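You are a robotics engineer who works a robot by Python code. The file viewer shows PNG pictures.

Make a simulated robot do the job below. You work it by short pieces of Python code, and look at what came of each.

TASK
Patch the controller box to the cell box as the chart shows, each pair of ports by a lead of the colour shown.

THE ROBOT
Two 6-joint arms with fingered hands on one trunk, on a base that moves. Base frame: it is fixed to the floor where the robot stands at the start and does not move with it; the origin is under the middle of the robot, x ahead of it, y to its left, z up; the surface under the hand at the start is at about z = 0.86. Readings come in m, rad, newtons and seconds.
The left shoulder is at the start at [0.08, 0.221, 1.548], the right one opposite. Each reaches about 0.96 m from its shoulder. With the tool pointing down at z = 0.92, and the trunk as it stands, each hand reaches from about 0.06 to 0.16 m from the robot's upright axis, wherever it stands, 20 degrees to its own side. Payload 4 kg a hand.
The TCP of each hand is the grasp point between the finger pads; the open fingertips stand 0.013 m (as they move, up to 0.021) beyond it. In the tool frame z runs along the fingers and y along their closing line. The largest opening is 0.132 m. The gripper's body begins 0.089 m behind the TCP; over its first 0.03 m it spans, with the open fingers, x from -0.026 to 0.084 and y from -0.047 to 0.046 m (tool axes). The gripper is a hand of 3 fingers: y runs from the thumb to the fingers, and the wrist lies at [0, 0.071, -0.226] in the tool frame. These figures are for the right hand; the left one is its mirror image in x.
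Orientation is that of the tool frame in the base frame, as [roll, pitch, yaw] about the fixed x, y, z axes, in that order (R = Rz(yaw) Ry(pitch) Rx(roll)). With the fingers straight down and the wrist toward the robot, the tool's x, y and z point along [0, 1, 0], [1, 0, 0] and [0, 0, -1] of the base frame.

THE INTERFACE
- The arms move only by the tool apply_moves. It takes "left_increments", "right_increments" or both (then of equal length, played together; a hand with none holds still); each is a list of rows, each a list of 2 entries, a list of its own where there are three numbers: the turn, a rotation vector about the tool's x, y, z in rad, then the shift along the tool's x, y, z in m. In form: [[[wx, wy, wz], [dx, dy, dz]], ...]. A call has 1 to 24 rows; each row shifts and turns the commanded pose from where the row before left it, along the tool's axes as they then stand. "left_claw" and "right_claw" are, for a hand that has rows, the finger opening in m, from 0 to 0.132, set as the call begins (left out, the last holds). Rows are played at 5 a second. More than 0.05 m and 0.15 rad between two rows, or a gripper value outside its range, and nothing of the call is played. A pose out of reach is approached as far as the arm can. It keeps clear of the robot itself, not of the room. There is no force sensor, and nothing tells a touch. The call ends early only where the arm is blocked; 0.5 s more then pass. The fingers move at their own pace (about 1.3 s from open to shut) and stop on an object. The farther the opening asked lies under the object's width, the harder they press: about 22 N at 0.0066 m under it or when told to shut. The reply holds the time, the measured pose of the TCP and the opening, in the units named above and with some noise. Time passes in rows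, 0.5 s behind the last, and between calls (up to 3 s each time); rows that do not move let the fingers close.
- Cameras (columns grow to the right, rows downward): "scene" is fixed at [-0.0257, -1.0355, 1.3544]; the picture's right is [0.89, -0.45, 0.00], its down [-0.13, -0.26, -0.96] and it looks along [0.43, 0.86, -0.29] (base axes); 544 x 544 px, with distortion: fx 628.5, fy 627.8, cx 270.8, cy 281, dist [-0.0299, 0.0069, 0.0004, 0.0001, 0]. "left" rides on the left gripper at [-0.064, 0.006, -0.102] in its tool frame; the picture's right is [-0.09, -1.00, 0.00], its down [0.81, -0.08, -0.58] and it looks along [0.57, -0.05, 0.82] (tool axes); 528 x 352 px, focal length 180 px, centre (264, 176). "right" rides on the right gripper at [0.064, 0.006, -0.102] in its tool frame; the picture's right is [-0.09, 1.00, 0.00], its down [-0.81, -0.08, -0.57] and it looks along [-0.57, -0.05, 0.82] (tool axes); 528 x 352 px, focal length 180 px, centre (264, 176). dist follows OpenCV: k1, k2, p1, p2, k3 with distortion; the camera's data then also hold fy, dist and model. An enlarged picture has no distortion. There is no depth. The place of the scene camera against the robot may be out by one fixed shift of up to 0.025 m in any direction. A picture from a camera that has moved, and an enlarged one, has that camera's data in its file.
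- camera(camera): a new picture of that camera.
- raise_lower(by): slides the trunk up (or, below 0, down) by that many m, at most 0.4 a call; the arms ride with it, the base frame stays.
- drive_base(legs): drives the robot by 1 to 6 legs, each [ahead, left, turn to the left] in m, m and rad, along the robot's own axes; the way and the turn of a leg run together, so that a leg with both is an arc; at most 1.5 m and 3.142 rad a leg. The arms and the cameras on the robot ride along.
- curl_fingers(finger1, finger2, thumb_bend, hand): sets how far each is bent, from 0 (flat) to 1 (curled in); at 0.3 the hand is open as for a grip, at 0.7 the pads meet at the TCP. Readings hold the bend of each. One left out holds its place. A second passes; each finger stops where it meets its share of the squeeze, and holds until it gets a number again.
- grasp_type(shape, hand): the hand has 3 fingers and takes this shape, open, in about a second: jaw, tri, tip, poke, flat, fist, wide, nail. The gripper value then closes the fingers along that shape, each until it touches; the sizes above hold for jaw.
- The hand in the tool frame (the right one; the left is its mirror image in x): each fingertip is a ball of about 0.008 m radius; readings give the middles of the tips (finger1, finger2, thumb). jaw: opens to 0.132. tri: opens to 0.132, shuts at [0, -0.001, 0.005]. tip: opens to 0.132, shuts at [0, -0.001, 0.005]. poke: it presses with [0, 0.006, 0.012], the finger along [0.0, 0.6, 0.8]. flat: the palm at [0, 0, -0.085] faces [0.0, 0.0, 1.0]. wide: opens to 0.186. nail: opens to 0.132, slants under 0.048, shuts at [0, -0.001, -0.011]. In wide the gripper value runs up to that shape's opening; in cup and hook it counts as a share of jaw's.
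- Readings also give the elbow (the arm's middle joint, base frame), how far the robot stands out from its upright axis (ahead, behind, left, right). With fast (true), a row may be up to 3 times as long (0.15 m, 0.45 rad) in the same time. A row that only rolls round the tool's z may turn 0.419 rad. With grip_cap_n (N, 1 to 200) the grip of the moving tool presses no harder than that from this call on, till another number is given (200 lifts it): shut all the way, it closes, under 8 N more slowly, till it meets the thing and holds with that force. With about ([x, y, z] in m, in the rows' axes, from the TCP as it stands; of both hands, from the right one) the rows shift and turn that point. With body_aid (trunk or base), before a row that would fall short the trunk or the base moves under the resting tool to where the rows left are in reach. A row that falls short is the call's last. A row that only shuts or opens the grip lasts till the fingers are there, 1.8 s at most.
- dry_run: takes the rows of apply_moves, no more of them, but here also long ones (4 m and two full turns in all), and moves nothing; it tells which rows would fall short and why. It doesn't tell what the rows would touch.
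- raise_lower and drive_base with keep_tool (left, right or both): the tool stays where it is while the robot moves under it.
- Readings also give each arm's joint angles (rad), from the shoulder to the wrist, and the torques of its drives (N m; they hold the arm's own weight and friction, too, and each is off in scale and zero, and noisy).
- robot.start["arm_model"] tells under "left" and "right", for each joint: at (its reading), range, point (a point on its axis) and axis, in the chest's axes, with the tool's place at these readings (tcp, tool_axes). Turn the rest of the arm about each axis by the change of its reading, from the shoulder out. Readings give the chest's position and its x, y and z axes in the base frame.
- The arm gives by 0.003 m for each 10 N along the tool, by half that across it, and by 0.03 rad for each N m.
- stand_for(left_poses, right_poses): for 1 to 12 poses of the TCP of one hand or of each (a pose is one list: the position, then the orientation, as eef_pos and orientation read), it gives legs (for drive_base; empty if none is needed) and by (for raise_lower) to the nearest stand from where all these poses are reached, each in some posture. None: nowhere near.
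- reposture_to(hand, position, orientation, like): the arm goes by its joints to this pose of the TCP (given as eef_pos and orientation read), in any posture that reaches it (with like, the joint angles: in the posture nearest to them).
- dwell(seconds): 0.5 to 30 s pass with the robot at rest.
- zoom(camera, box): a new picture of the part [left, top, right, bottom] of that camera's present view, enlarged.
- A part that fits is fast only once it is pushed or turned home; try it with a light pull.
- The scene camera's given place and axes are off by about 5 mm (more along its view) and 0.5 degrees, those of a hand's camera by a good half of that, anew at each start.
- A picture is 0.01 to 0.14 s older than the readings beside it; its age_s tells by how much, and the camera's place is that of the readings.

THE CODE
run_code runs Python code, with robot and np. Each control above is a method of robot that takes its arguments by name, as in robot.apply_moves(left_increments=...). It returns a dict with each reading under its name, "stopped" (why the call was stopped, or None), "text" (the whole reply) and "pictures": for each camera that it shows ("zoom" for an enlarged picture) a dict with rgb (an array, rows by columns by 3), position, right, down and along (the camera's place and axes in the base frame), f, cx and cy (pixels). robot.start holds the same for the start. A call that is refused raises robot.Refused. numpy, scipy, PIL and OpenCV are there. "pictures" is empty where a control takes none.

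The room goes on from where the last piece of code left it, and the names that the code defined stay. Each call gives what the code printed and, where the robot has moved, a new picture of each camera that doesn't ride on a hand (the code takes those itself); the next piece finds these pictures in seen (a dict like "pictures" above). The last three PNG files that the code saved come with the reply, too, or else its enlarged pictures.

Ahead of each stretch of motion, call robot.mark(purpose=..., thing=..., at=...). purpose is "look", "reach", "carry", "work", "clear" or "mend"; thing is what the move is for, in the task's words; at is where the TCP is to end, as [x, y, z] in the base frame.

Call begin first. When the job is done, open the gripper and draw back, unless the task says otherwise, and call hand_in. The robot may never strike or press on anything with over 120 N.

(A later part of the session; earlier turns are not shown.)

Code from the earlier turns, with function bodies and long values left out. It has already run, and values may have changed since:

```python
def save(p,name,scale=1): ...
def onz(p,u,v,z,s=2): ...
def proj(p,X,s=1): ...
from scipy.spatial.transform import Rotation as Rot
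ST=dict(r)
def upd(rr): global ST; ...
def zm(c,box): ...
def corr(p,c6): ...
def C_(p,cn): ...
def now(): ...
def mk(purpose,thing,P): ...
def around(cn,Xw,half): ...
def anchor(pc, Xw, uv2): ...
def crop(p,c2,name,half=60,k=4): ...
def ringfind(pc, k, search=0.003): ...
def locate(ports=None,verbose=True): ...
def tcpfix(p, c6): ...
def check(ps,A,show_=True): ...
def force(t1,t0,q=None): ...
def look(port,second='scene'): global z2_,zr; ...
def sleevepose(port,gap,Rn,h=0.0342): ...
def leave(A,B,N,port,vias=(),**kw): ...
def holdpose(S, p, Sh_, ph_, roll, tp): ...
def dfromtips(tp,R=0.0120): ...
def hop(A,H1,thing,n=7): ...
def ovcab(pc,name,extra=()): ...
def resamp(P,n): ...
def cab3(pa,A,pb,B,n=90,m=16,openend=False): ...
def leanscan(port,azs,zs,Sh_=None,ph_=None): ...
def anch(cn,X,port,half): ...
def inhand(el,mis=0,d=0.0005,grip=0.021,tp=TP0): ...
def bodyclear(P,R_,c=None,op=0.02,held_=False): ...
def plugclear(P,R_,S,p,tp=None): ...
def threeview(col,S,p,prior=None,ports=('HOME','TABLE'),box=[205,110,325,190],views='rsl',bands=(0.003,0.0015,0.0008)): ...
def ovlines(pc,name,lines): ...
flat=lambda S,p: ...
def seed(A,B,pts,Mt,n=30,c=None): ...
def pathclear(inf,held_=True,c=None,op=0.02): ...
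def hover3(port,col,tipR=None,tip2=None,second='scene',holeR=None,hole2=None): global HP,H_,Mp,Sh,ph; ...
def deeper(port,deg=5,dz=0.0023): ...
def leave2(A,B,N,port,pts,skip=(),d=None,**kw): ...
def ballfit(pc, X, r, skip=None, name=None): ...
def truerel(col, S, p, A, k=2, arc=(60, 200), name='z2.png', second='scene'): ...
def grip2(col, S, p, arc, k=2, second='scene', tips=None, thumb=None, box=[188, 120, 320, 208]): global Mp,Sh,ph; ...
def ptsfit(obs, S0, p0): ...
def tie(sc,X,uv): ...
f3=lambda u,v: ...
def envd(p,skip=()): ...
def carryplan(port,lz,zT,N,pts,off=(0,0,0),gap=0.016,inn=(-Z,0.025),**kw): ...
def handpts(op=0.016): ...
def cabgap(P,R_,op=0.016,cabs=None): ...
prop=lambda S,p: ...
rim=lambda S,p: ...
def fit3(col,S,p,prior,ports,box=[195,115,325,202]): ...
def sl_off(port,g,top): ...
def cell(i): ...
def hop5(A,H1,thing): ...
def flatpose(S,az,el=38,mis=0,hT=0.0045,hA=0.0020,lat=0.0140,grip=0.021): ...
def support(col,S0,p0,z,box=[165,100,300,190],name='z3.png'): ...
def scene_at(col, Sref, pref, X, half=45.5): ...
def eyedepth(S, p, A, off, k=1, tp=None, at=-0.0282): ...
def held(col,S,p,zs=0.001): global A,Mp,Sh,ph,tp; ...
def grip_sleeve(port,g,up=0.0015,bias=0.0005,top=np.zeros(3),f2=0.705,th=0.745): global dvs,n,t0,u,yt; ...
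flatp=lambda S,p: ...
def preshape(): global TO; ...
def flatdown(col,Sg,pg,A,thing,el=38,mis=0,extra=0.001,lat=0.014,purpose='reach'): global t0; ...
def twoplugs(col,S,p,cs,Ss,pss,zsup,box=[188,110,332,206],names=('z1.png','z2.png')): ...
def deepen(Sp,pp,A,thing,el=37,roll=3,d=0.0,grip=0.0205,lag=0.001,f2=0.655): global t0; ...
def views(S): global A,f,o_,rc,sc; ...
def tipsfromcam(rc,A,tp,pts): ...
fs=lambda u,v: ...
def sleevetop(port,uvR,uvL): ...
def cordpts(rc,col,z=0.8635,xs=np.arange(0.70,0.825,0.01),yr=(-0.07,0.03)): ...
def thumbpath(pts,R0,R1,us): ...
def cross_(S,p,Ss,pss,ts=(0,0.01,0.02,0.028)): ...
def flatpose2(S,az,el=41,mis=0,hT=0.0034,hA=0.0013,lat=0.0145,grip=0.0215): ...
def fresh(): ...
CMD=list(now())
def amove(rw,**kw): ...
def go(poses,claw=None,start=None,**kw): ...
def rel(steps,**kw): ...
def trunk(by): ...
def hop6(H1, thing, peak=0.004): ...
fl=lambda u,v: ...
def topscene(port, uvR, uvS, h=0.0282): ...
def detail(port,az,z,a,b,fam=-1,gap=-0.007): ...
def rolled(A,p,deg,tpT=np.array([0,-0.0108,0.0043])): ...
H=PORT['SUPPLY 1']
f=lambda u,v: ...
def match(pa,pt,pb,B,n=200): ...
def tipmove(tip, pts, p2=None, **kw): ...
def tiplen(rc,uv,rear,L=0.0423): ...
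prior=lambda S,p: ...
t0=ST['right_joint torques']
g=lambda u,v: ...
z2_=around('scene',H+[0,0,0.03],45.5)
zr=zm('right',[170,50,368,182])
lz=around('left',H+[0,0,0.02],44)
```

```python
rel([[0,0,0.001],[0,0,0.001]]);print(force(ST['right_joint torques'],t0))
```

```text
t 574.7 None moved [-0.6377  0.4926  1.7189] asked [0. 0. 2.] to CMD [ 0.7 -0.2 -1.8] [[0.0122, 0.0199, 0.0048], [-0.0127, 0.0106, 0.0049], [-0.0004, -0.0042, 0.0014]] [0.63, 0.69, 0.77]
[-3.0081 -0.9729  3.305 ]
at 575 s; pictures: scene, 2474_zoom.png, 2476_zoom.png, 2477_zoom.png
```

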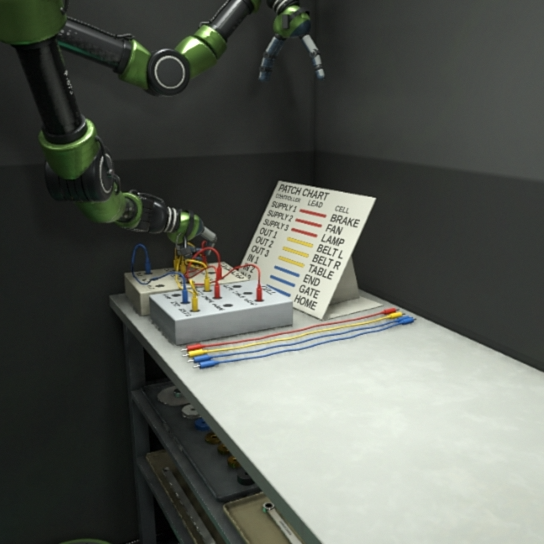

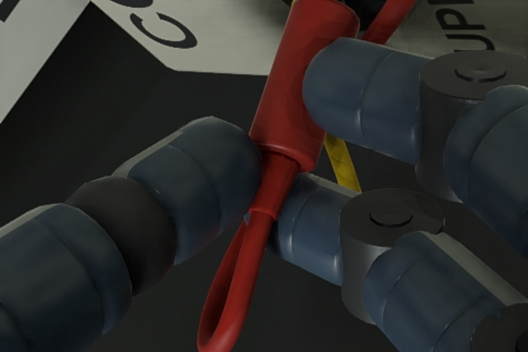

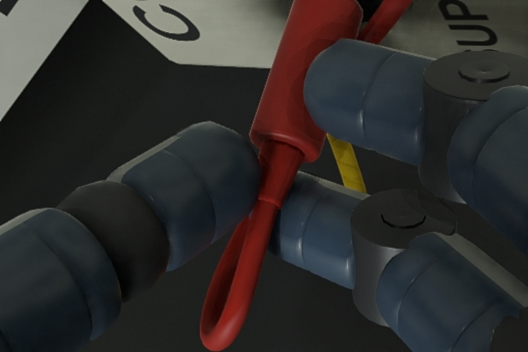

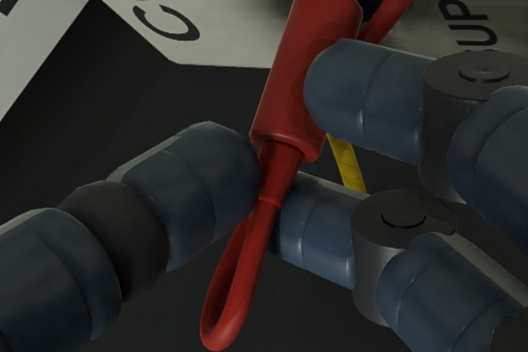

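```python
look('SUPPLY 1')
```

```text
crop origin (386, 406)
at 575 s; pictures: z1.png, z2.png
```

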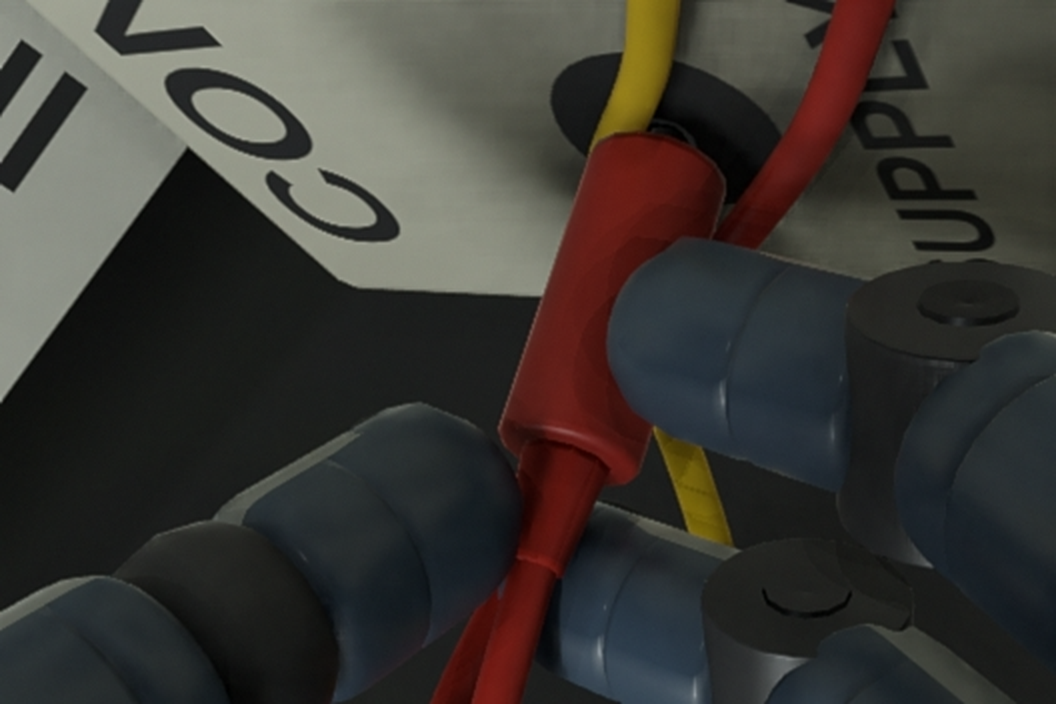

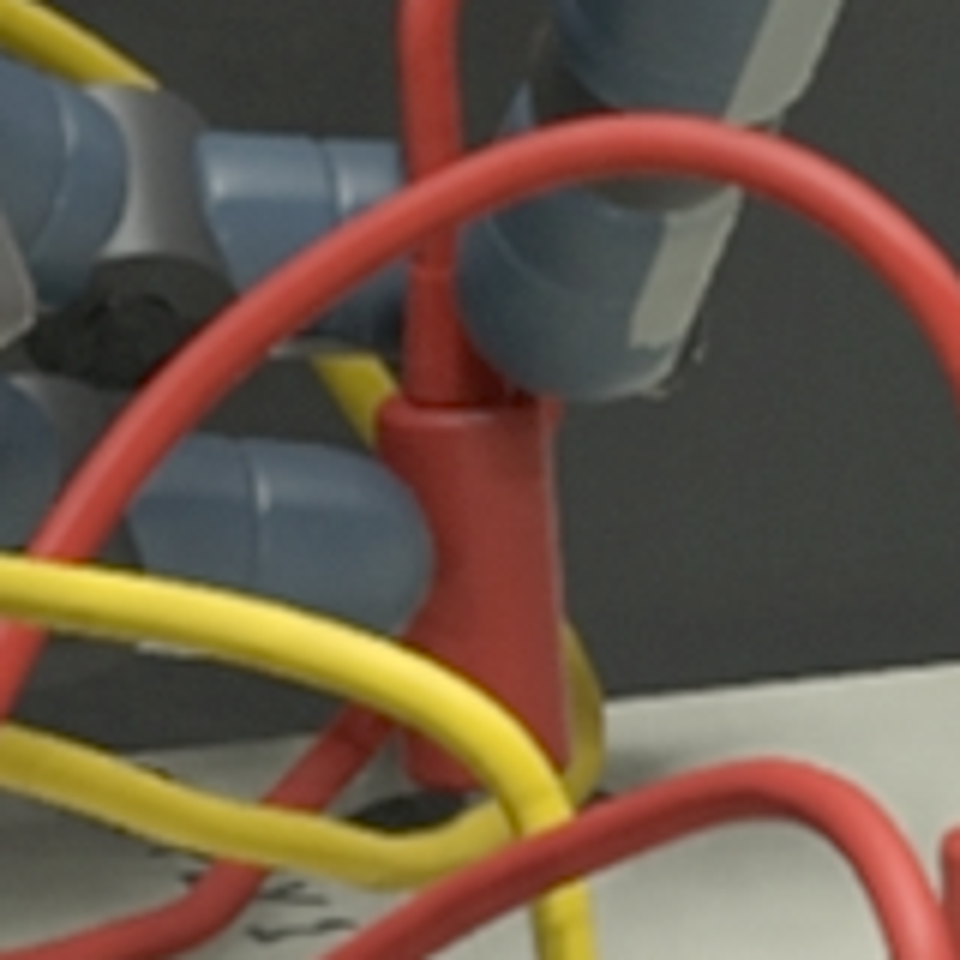

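```python
c6,zw=locate();r0=corr(C_(zr,'right'),c6);Pn,Rn=tcpfix(zr,c6);fr=ringfind(r0,'SUPPLY 1',0.004);print(fr);rc=anchor(r0,H,fr[0]);Pn=Pn+rc['position']-r0['position'];offs=Pn-CMD[0];print('true - CMD',offs*1e3)
z_=zm('right',[200,40,350,140]);rw_=corr(C_(z_,'right'),c6);rw_['position']=rc['position'];save(z_,'z1.png',2)
tp=np.array(ST['right_fingertips']);print(np.round((Pn+tp@Rn.T-H)*1e3,1).tolist());print(np.round(Rn,2))
print('yellow',[np.round((onz(rc,*q,H[2]+0.002)-H)*1e3,1).tolist() for q in[(655,0),(645,60),(622,125)]],'red',[np.round((onz(rc,*q,H[2]+h_)-H)*1e3,1).tolist() for q,h_ in[((862,0),0.002),((830,100),0.003),((780,180),0.005)]])
lz=around('left',H+[0,0,0.02],44);save(lz,'z3.png',2);save(z2_,'z2.png',2)
```

```text
ports [] [0. 0. 0. 0. 0. 0.] res 0.0
(array([665.2185, 131.4424]), np.float64(0.5694444444444444))
true - CMD [ 1.195  -1.5048 -2.8642]
[[-12.7, -2.8, 21.8], [-1.2, 12.2, 40.5], [6.2, -5.9, 41.4]]
[[-0.17 -0.78  0.6 ]
 [-0.78  0.48  0.41]
 [-0.61 -0.4  -0.69]]
yellow [[-9.9, -18.0, 2.0], [-5.4, -11.7, 2.0], [1.6, -3.9, 2.0]] red [[-25.8, -15.2, 2.0], [-19.9, -6.2, 3.0], [-12.9, 0.9, 5.0]]
at 575 s; pictures: z1.png, z3.png, z2.png
```

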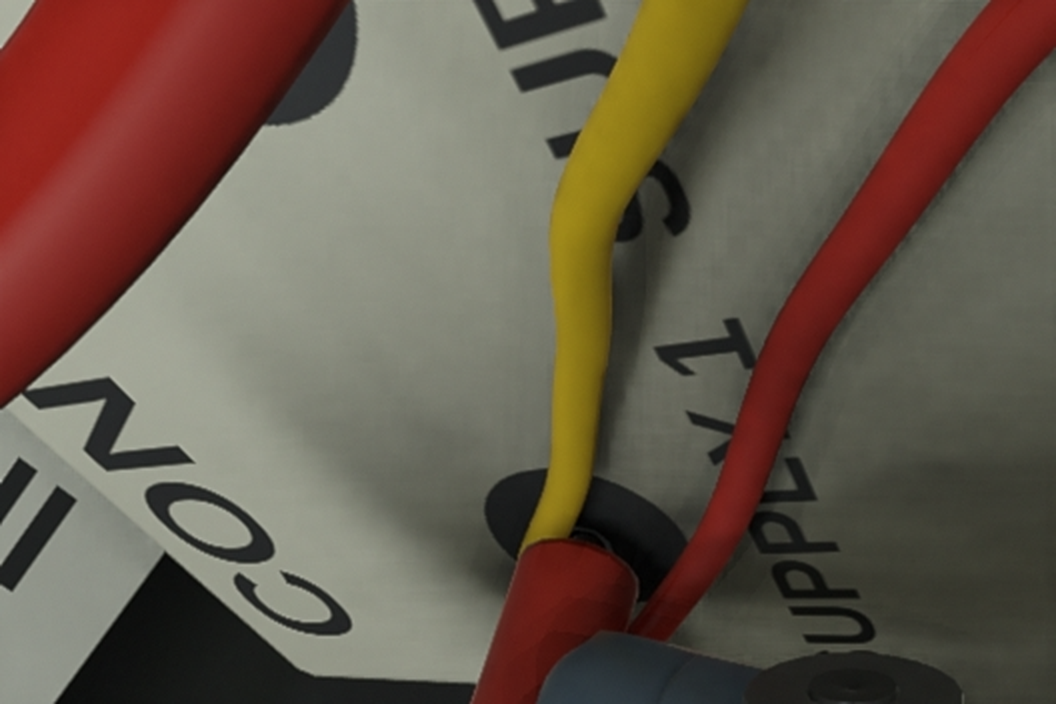

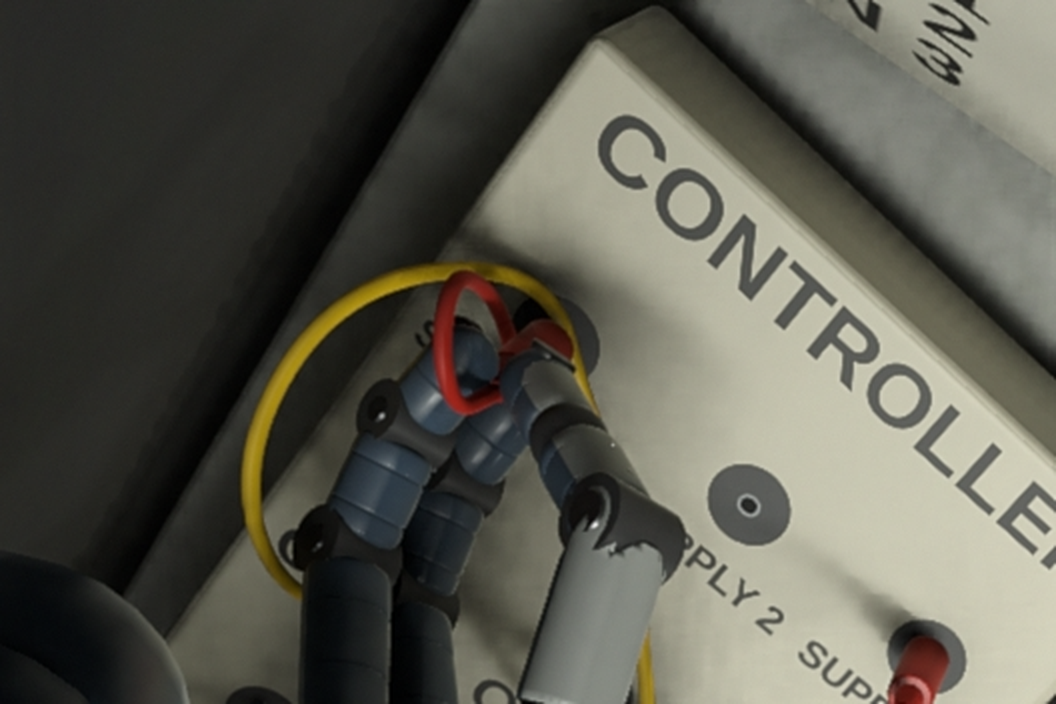

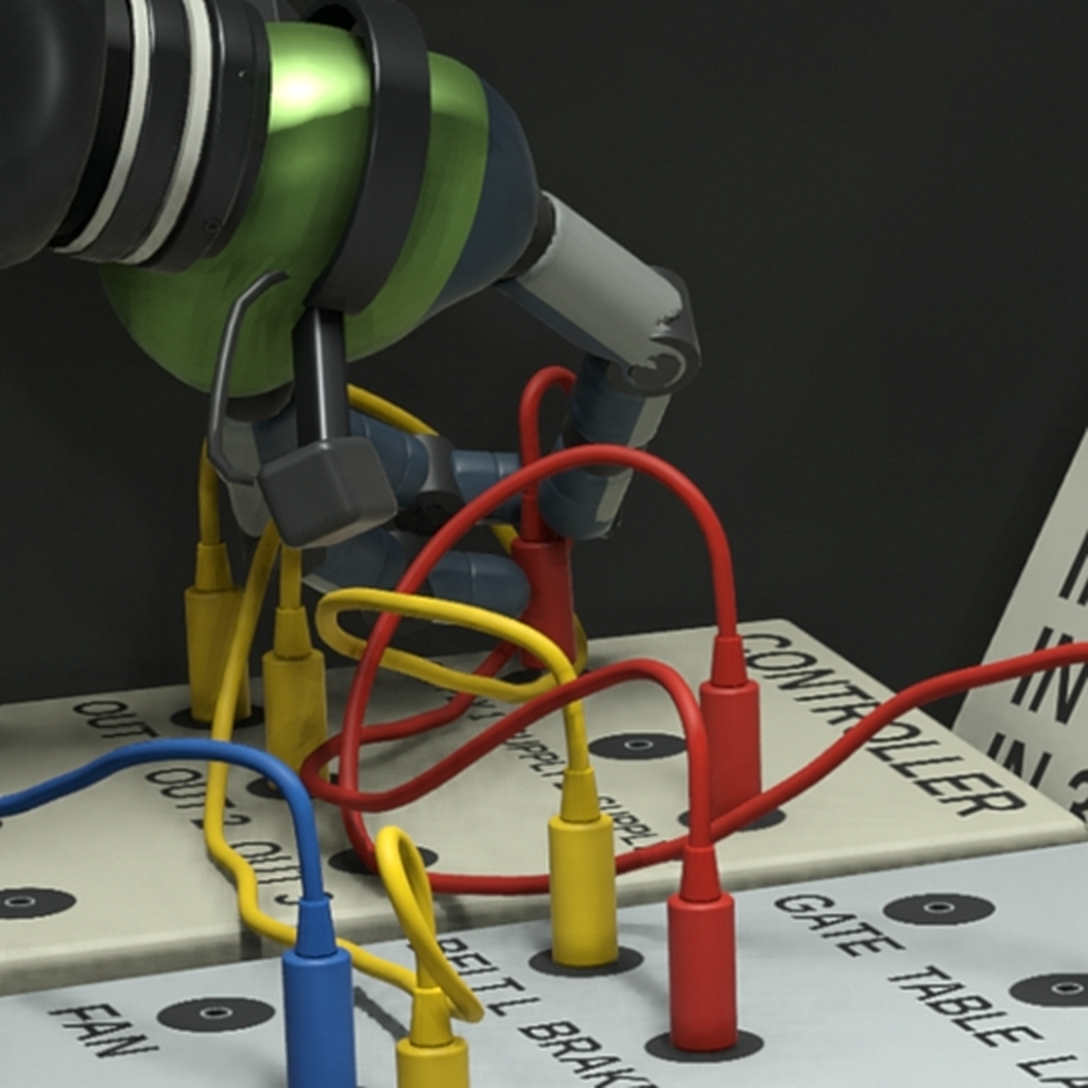

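```python
offs=np.array([0.0008,-0.0012,-0.0016]);F1=np.array([0.012,0.0203,0.0048]);R0=CMD[1].copy()
def f1pose(q,u): R_=Rot.from_rotvec([0,np.radians(20)*u,0]).as_matrix()@R0;return (H+np.array(q)/1e3-offs-R_@F1,R_)
st=(CMD[0]+offs+R0@F1-H)*1e3;print(st)
ps=[f1pose(q,u) for q,u in(([-14.5,-5,21],0.25),([-16,-8,18],0.55),([-16,-9.5,14],0.85),([-15,-10,10.5],1))]
ps2=[f1pose(q,1) for q in([-13,-11.7,9.6],[-10,-14.3,9.4],[-7,-17,9.4],[-4.5,-19.2,9.4])]
print(bodyclear(*ps[-1]),bodyclear(*ps2[-1]))
if check(ps+ps2,tuple(CMD)):
    mk('mend','yellow cord caught under the red plug at SUPPLY 1',ps2[-1][0])
    r=upd(robot.curl_fingers(finger1=0.63,finger2=0.53,thumb_bend=0.62,hand='right'));print(r['right_fingertips'])
    t1=ST['right_joint torques'];go(ps+ps2);print(ST['right_fingertips'],force(ST['right_joint torques'],t1))
```

```text
[-13.3607  -2.1759  23.0268]
([-0.92, 0.5, 0.0, 0.87, -0.94, -0.93, -1.12], 0.83, {'ctrl': 2, 'plugs': 9, 'cables': -5}) ([-0.89, 0.5, 0.0, 0.87, -0.94, -0.9, -1.14], 0.83, {'ctrl': 1, 'plugs': 9, 'cables': -2})
right 8 rows; far: [] min margin 0.83 max step 0.15 end q [-0.89  0.5   0.    0.87 -0.94 -0.9  -1.14]
right clear {'table': (0.061, 4, 0), 'back': (0.325, 7, 2), 'left': (0.04, 0, 1), 'cell': (0.076, 7, 8), 'ctrl': (0.001, 4, 0), 'chart': (0.117, 7, 2)}
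every row is in reach
[[0.0121, 0.0212, 0.0047], [-0.0125, 0.0347, 0.0043], [-0.0011, -0.0251, 0.0046]]
t 578.5 err [-0.2 -0.9 -0.8] to CMD [-0.2 -0.9 -0.8] [ 0.002  0.002 -0.001] cz 1.5419
[[0.0122, 0.016, 0.0036], [-0.0122, 0.0367, 0.0048], [-0.0001, -0.0228, 0.0035]] [ 2.708   1.0691 -2.7939]
at 578 s; pictures: scene
```

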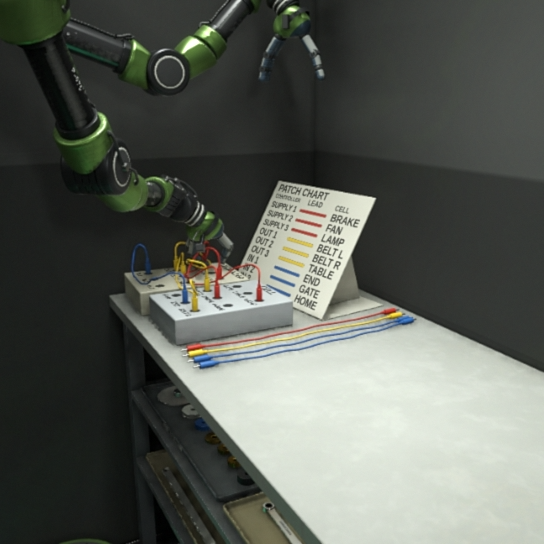

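```python
z_=zm('right',[190,80,355,190]);save(z_,'z1.png',2);z2_=around('scene',H+[0,0,0.03],45.5);crop(z2_,proj(C_(z2_,'scene'),H+[0,0,0.02],2),'z2.png',160,3);lz=around('left',H+[0,0,0.02],44);ol=crop(lz,proj(C_(lz,'left'),H+[0,0,0.01],2),'z3.png',160,3)
```

```text
at 578 s; pictures: z1.png, z2.png, z3.png
```

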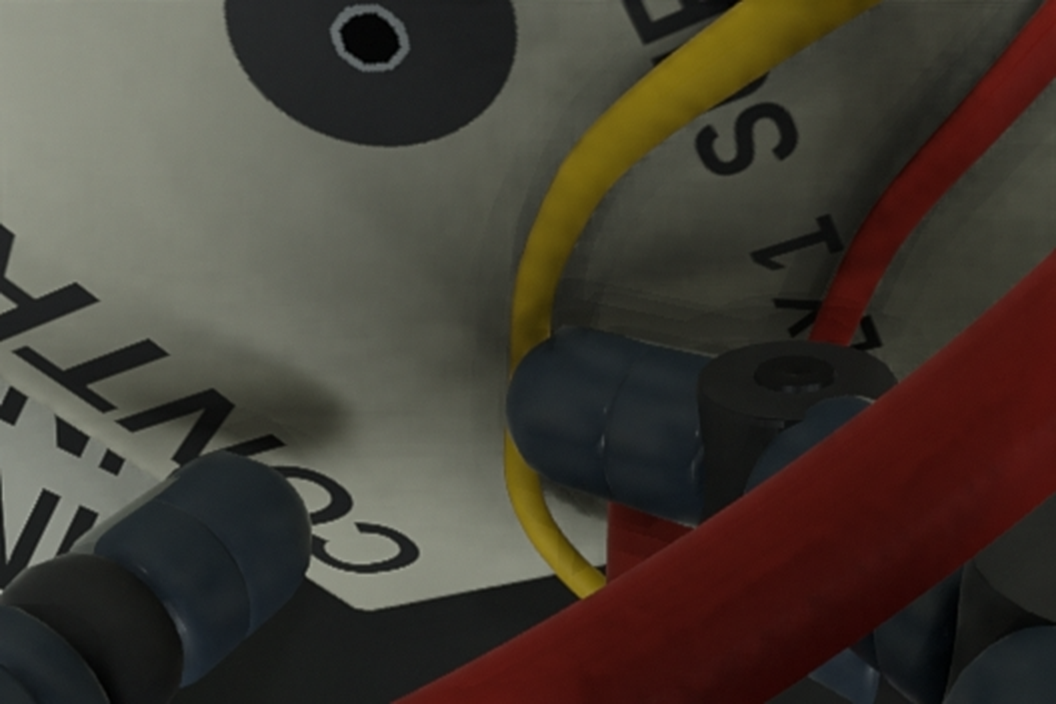

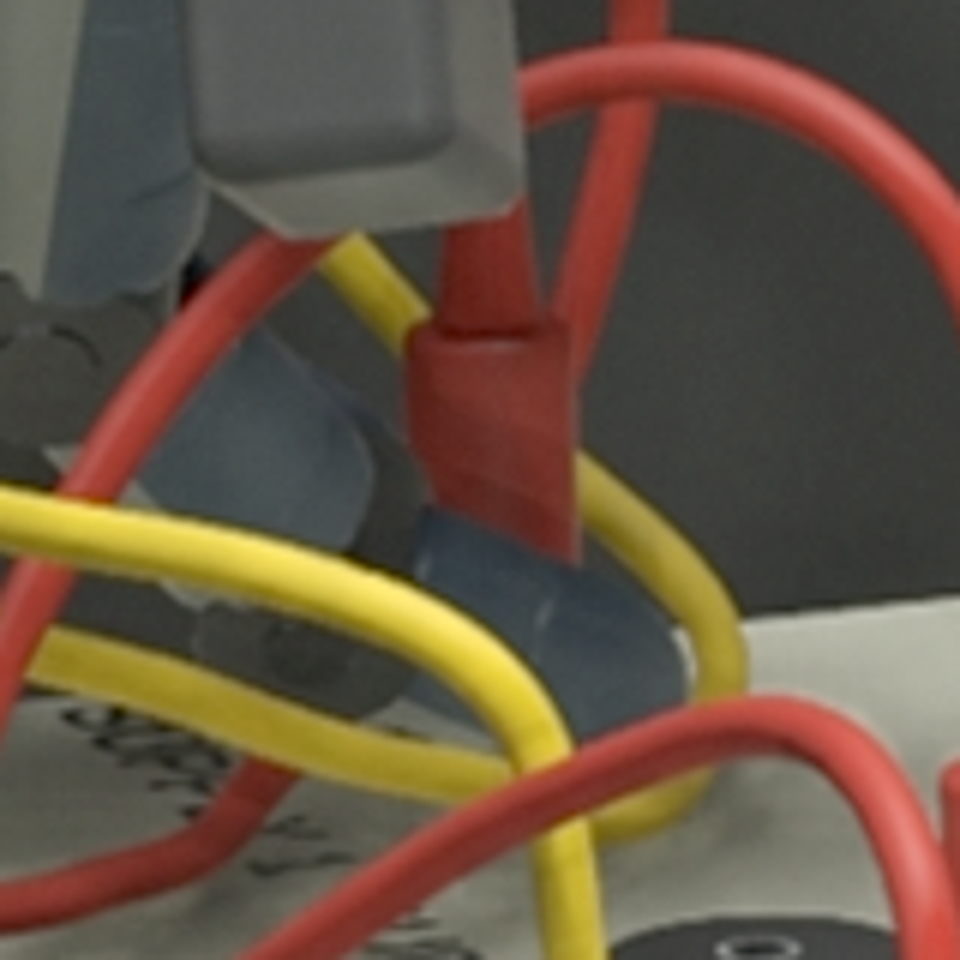

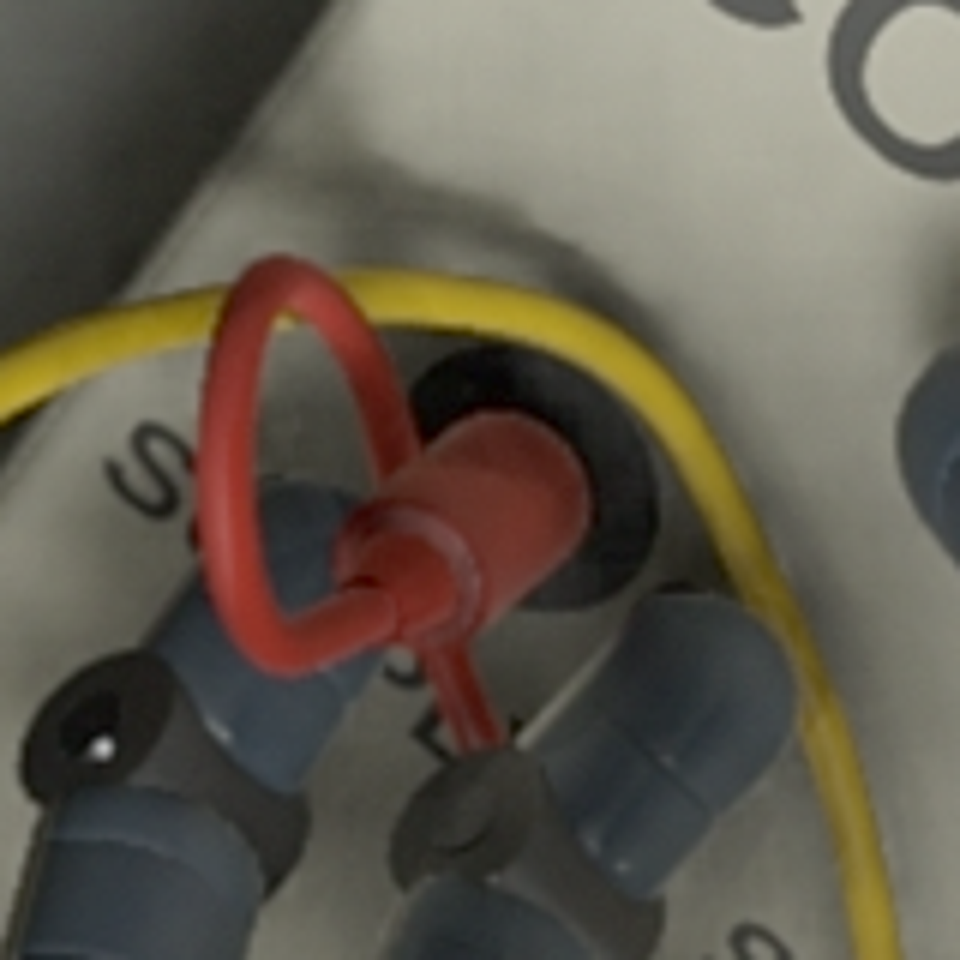

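```python
Bs=sleevepose('SUPPLY 1',0.0058,R0);Bc=(Bs[0]-offs+[-0.0003,0.0,0],Bs[1]);print((Bc[0]+offs+Bc[1]@F1-H)*1e3)
ps=[f1pose(q,u) for q,u in(([-8,-16,10.5],0.95),([-13,-12,13.5],0.75),([-16,-8.5,17],0.45),([-15.5,-6,20],0.15))]+[Bc]
mk('work','plug into SUPPLY 1',Bc[0]);go(ps)
```

```text
[-16.3017  -4.7659  19.8494]
t 580.1 err [1.8 0.1 0.9] to CMD [1.8 0.1 0.9] [ 0.002  0.003 -0.002] cz 1.5407
at 580 s; pictures: scene
```

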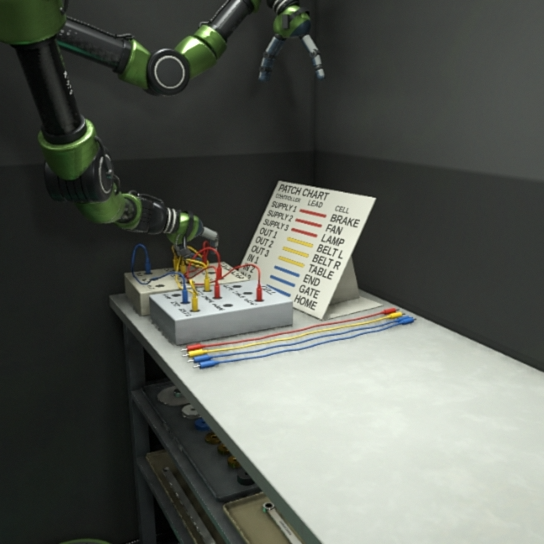

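```python
dv,u,n=sl_off('SUPPLY 1',0.0058,np.zeros(3));look('SUPPLY 1');lz=around('left',H+[0,0,0.02],44);ol=crop(lz,proj(C_(lz,'left'),H+[0,0,0.02],2),'z3.png',160,3)
```

```text
ring not seen
to go: along -0.8 across -1.8 up -1.6
crop origin (386, 406)
at 580 s; pictures: z1.png, z2.png, z3.png
```

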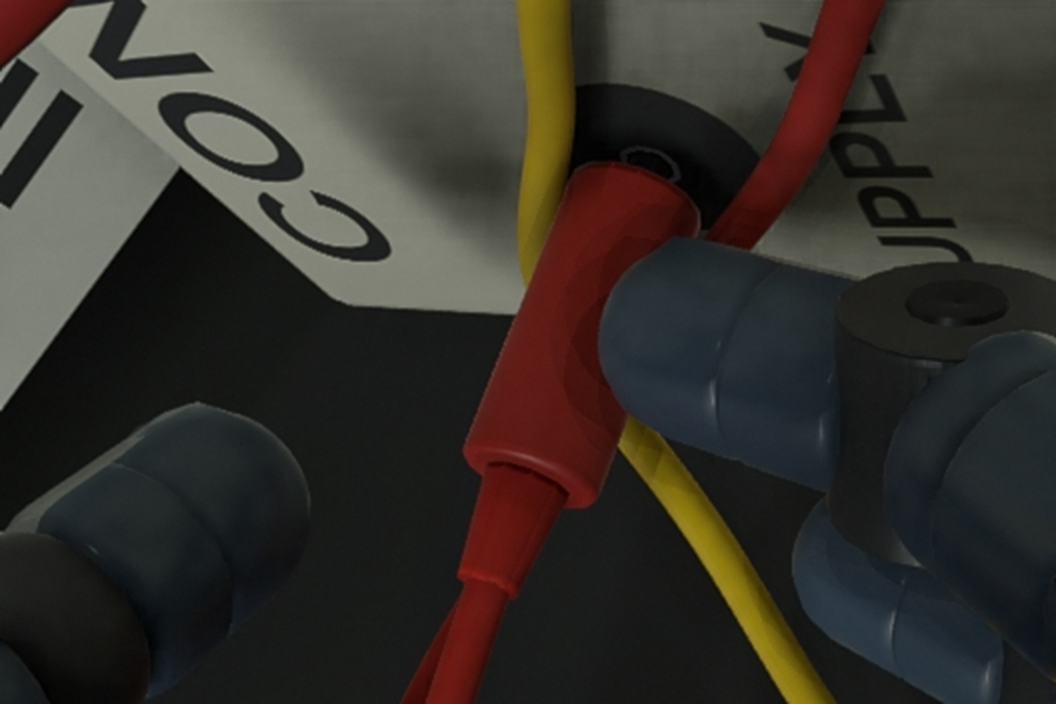

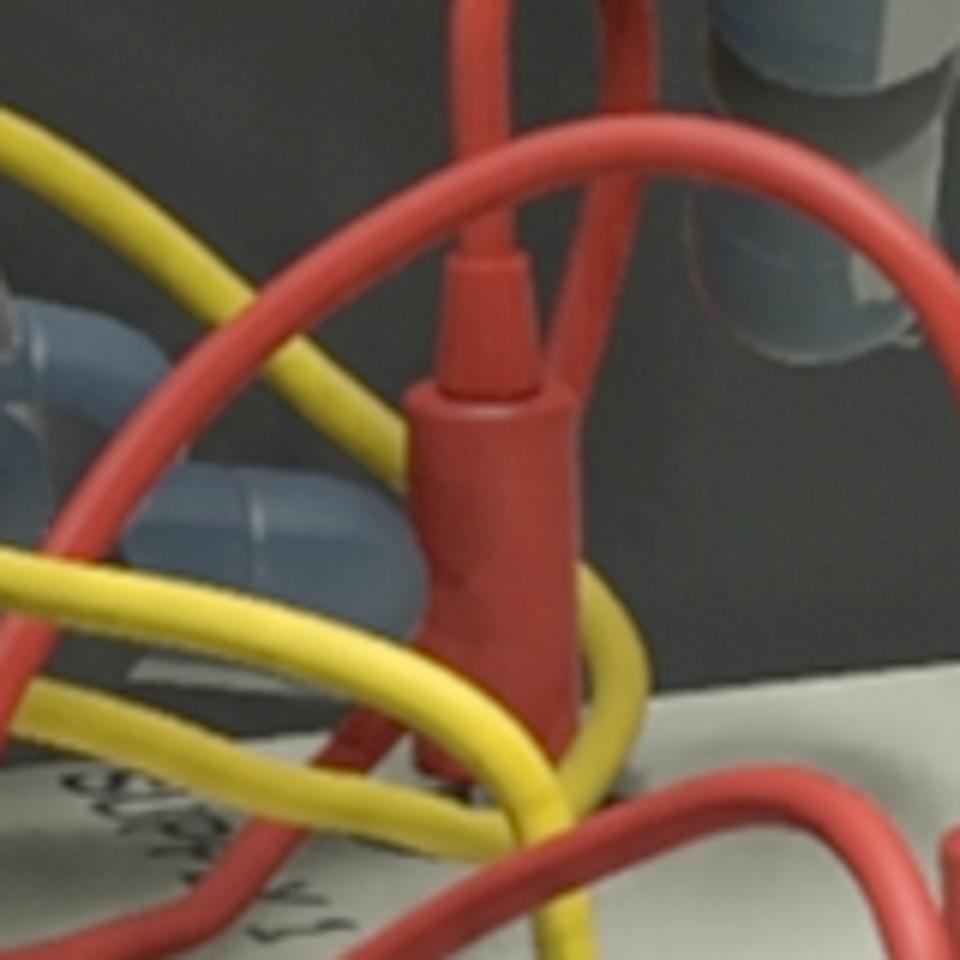

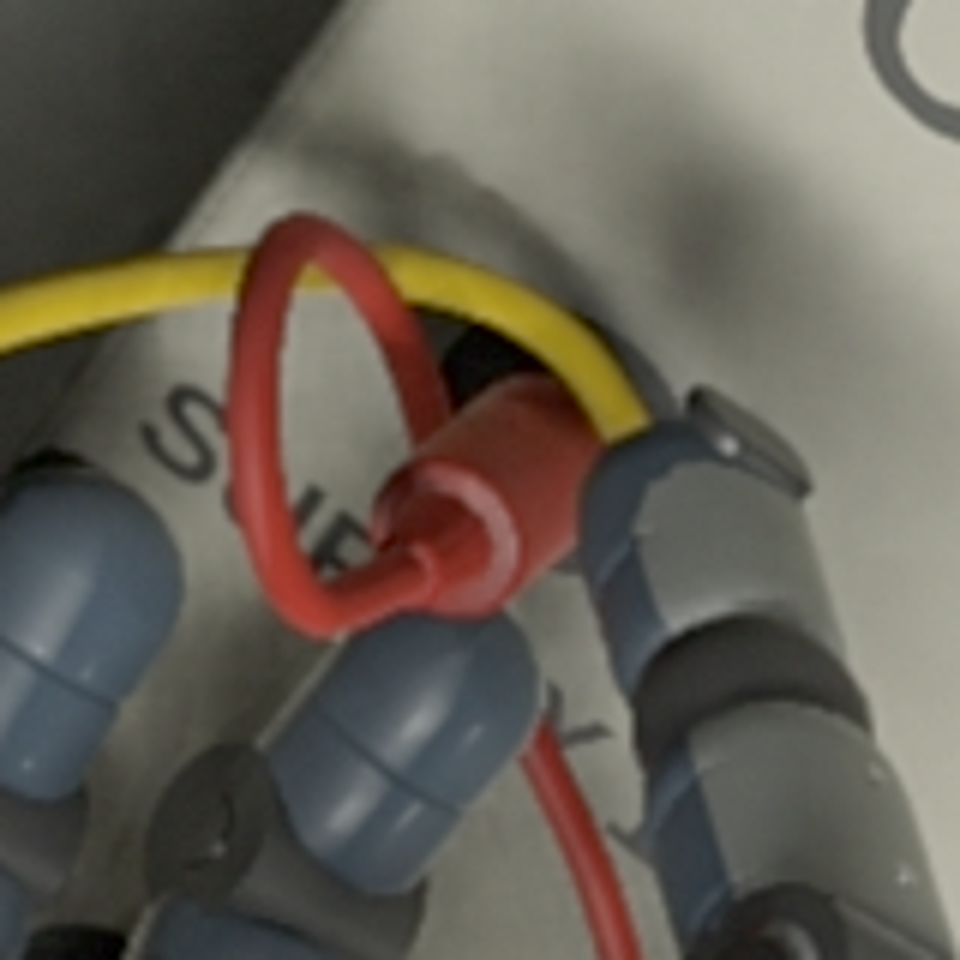

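```python
t0=ST['right_joint torques'];r=upd(robot.curl_fingers(finger1=0.625,finger2=0.705,thumb_bend=0.745,hand='right'));tp=np.array(r['right_fingertips']);print(tp.tolist(),np.linalg.norm(tp[1]-tp[2]))
rel([[0,0,-0.002],[0,0,-0.0035],[0,0,-0.0035],[0,0,-0.0025]]);print(force(ST['right_joint torques'],t0))
```

```text
[[0.0117, 0.0217, 0.0051], [-0.012, 0.0081, 0.0046], [0.0001, -0.0028, 0.0009]] 0.016700598791660137
t 582.8 None moved [-0.2873  0.7974 -3.8329] asked [  0.    0.  -11.5] to CMD [0.4 0.8 7.2] [[0.0117, 0.0217, 0.0051], [-0.0125, 0.007, 0.0062], [-0.0003, -0.0041, 0.0035]] [0.62, 0.7, 0.7]
[ -0.5229   4.0566 -14.3965]
at 583 s; pictures: scene, 2505_zoom.png, 2507_zoom.png, 2508_zoom.png
```

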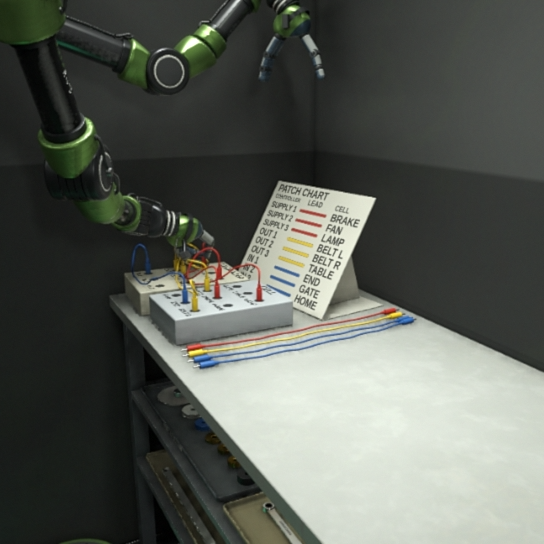

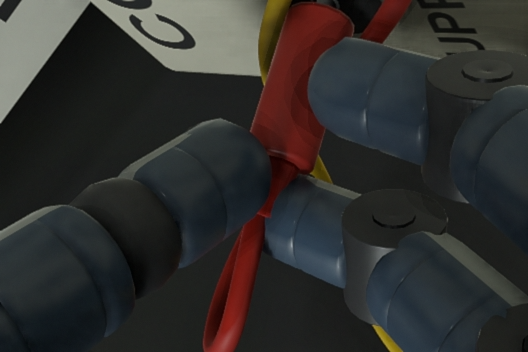

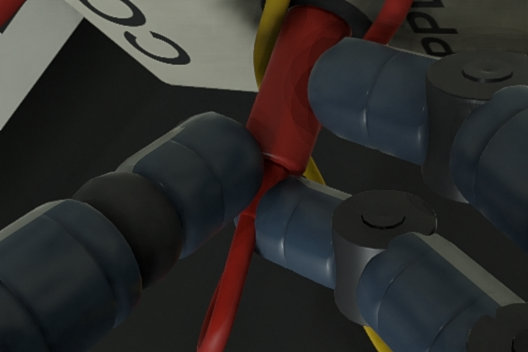

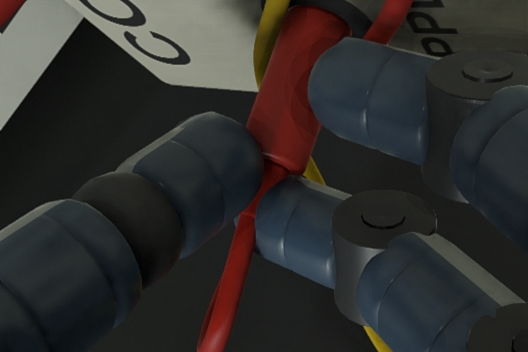

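```python
look('SUPPLY 1')
```

```text
crop origin (386, 406)
at 583 s; pictures: z1.png, z2.png
```

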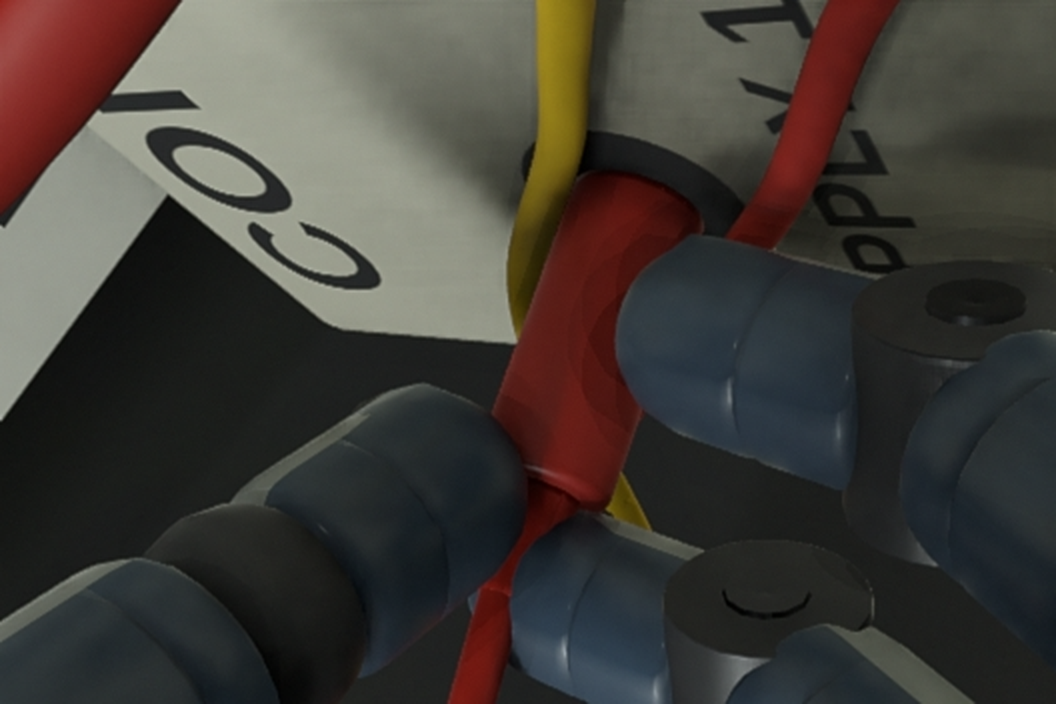

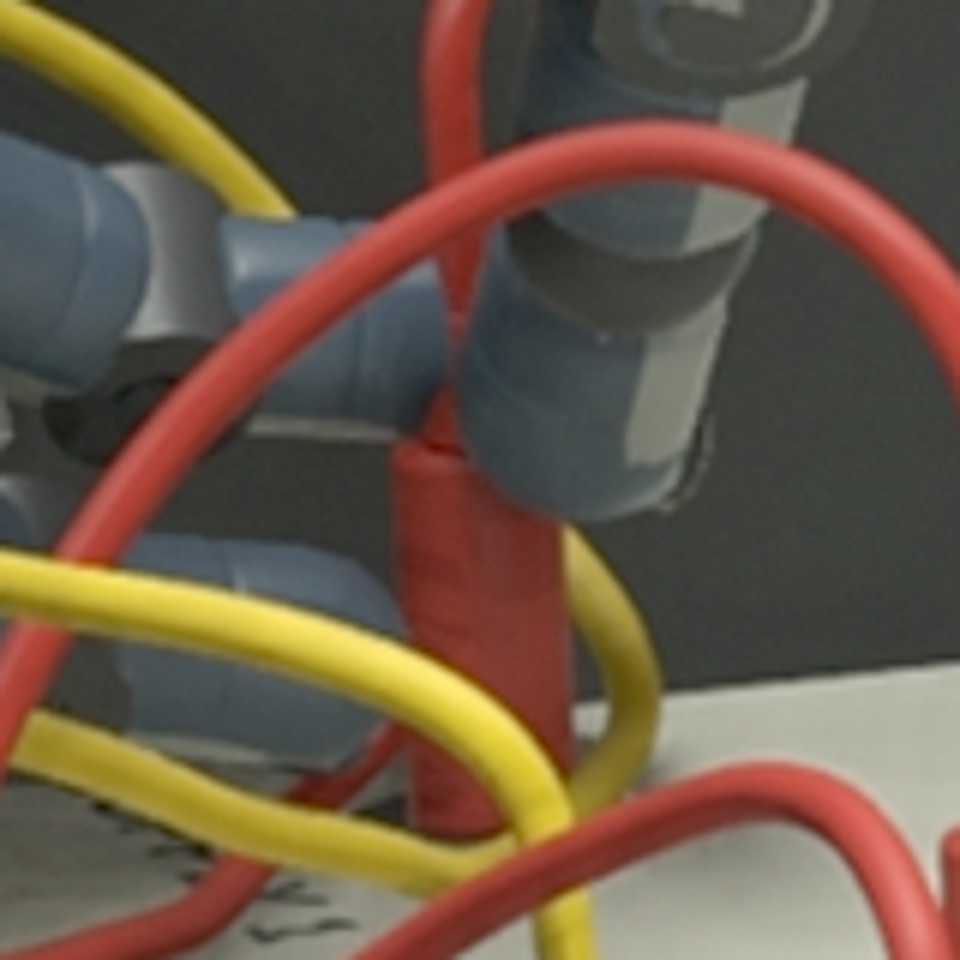

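```python
rel([[0,0,0.004],[0,0,0.004],[0,0,0.0035]]);print(force(ST['right_joint torques'],t0))
```

```text
t 583.9 None moved [ 1.101  -3.2491  1.0335] asked [ 0.   0.  11.5] to CMD [ 1.5 -2.4 -3.3] [[0.0117, 0.0217, 0.0051], [-0.0118, 0.0082, 0.0053], [-0.0005, -0.0013, 0.0038]] [0.62, 0.69, 0.7]
[-0.8793  2.0454  2.5215]
at 584 s; pictures: scene, 2513_zoom.png, 2515_zoom.png, 2516_zoom.png
```

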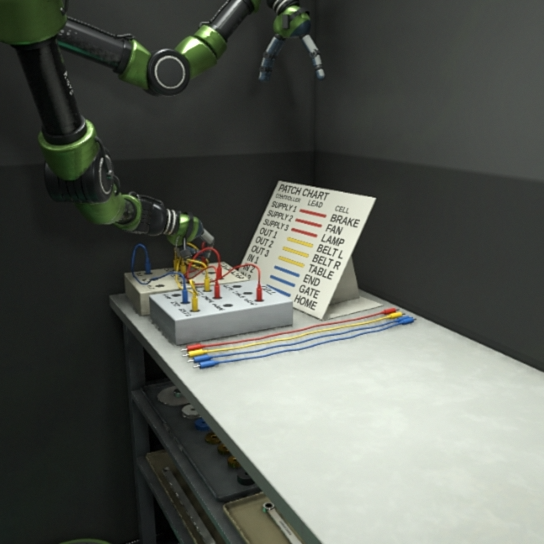

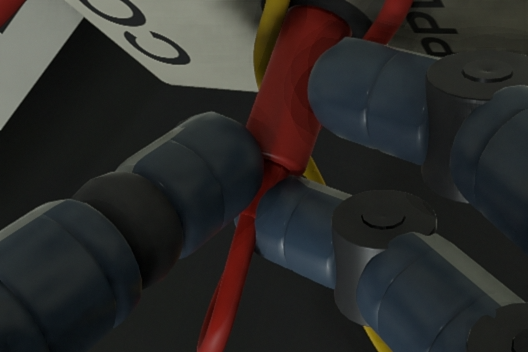

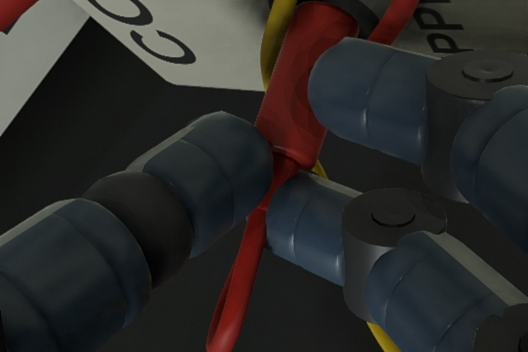

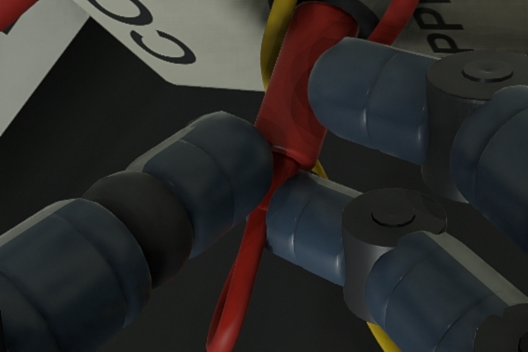

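```python
look('SUPPLY 1')
```

```text
crop origin (386, 406)
at 584 s; pictures: z1.png, z2.png
```

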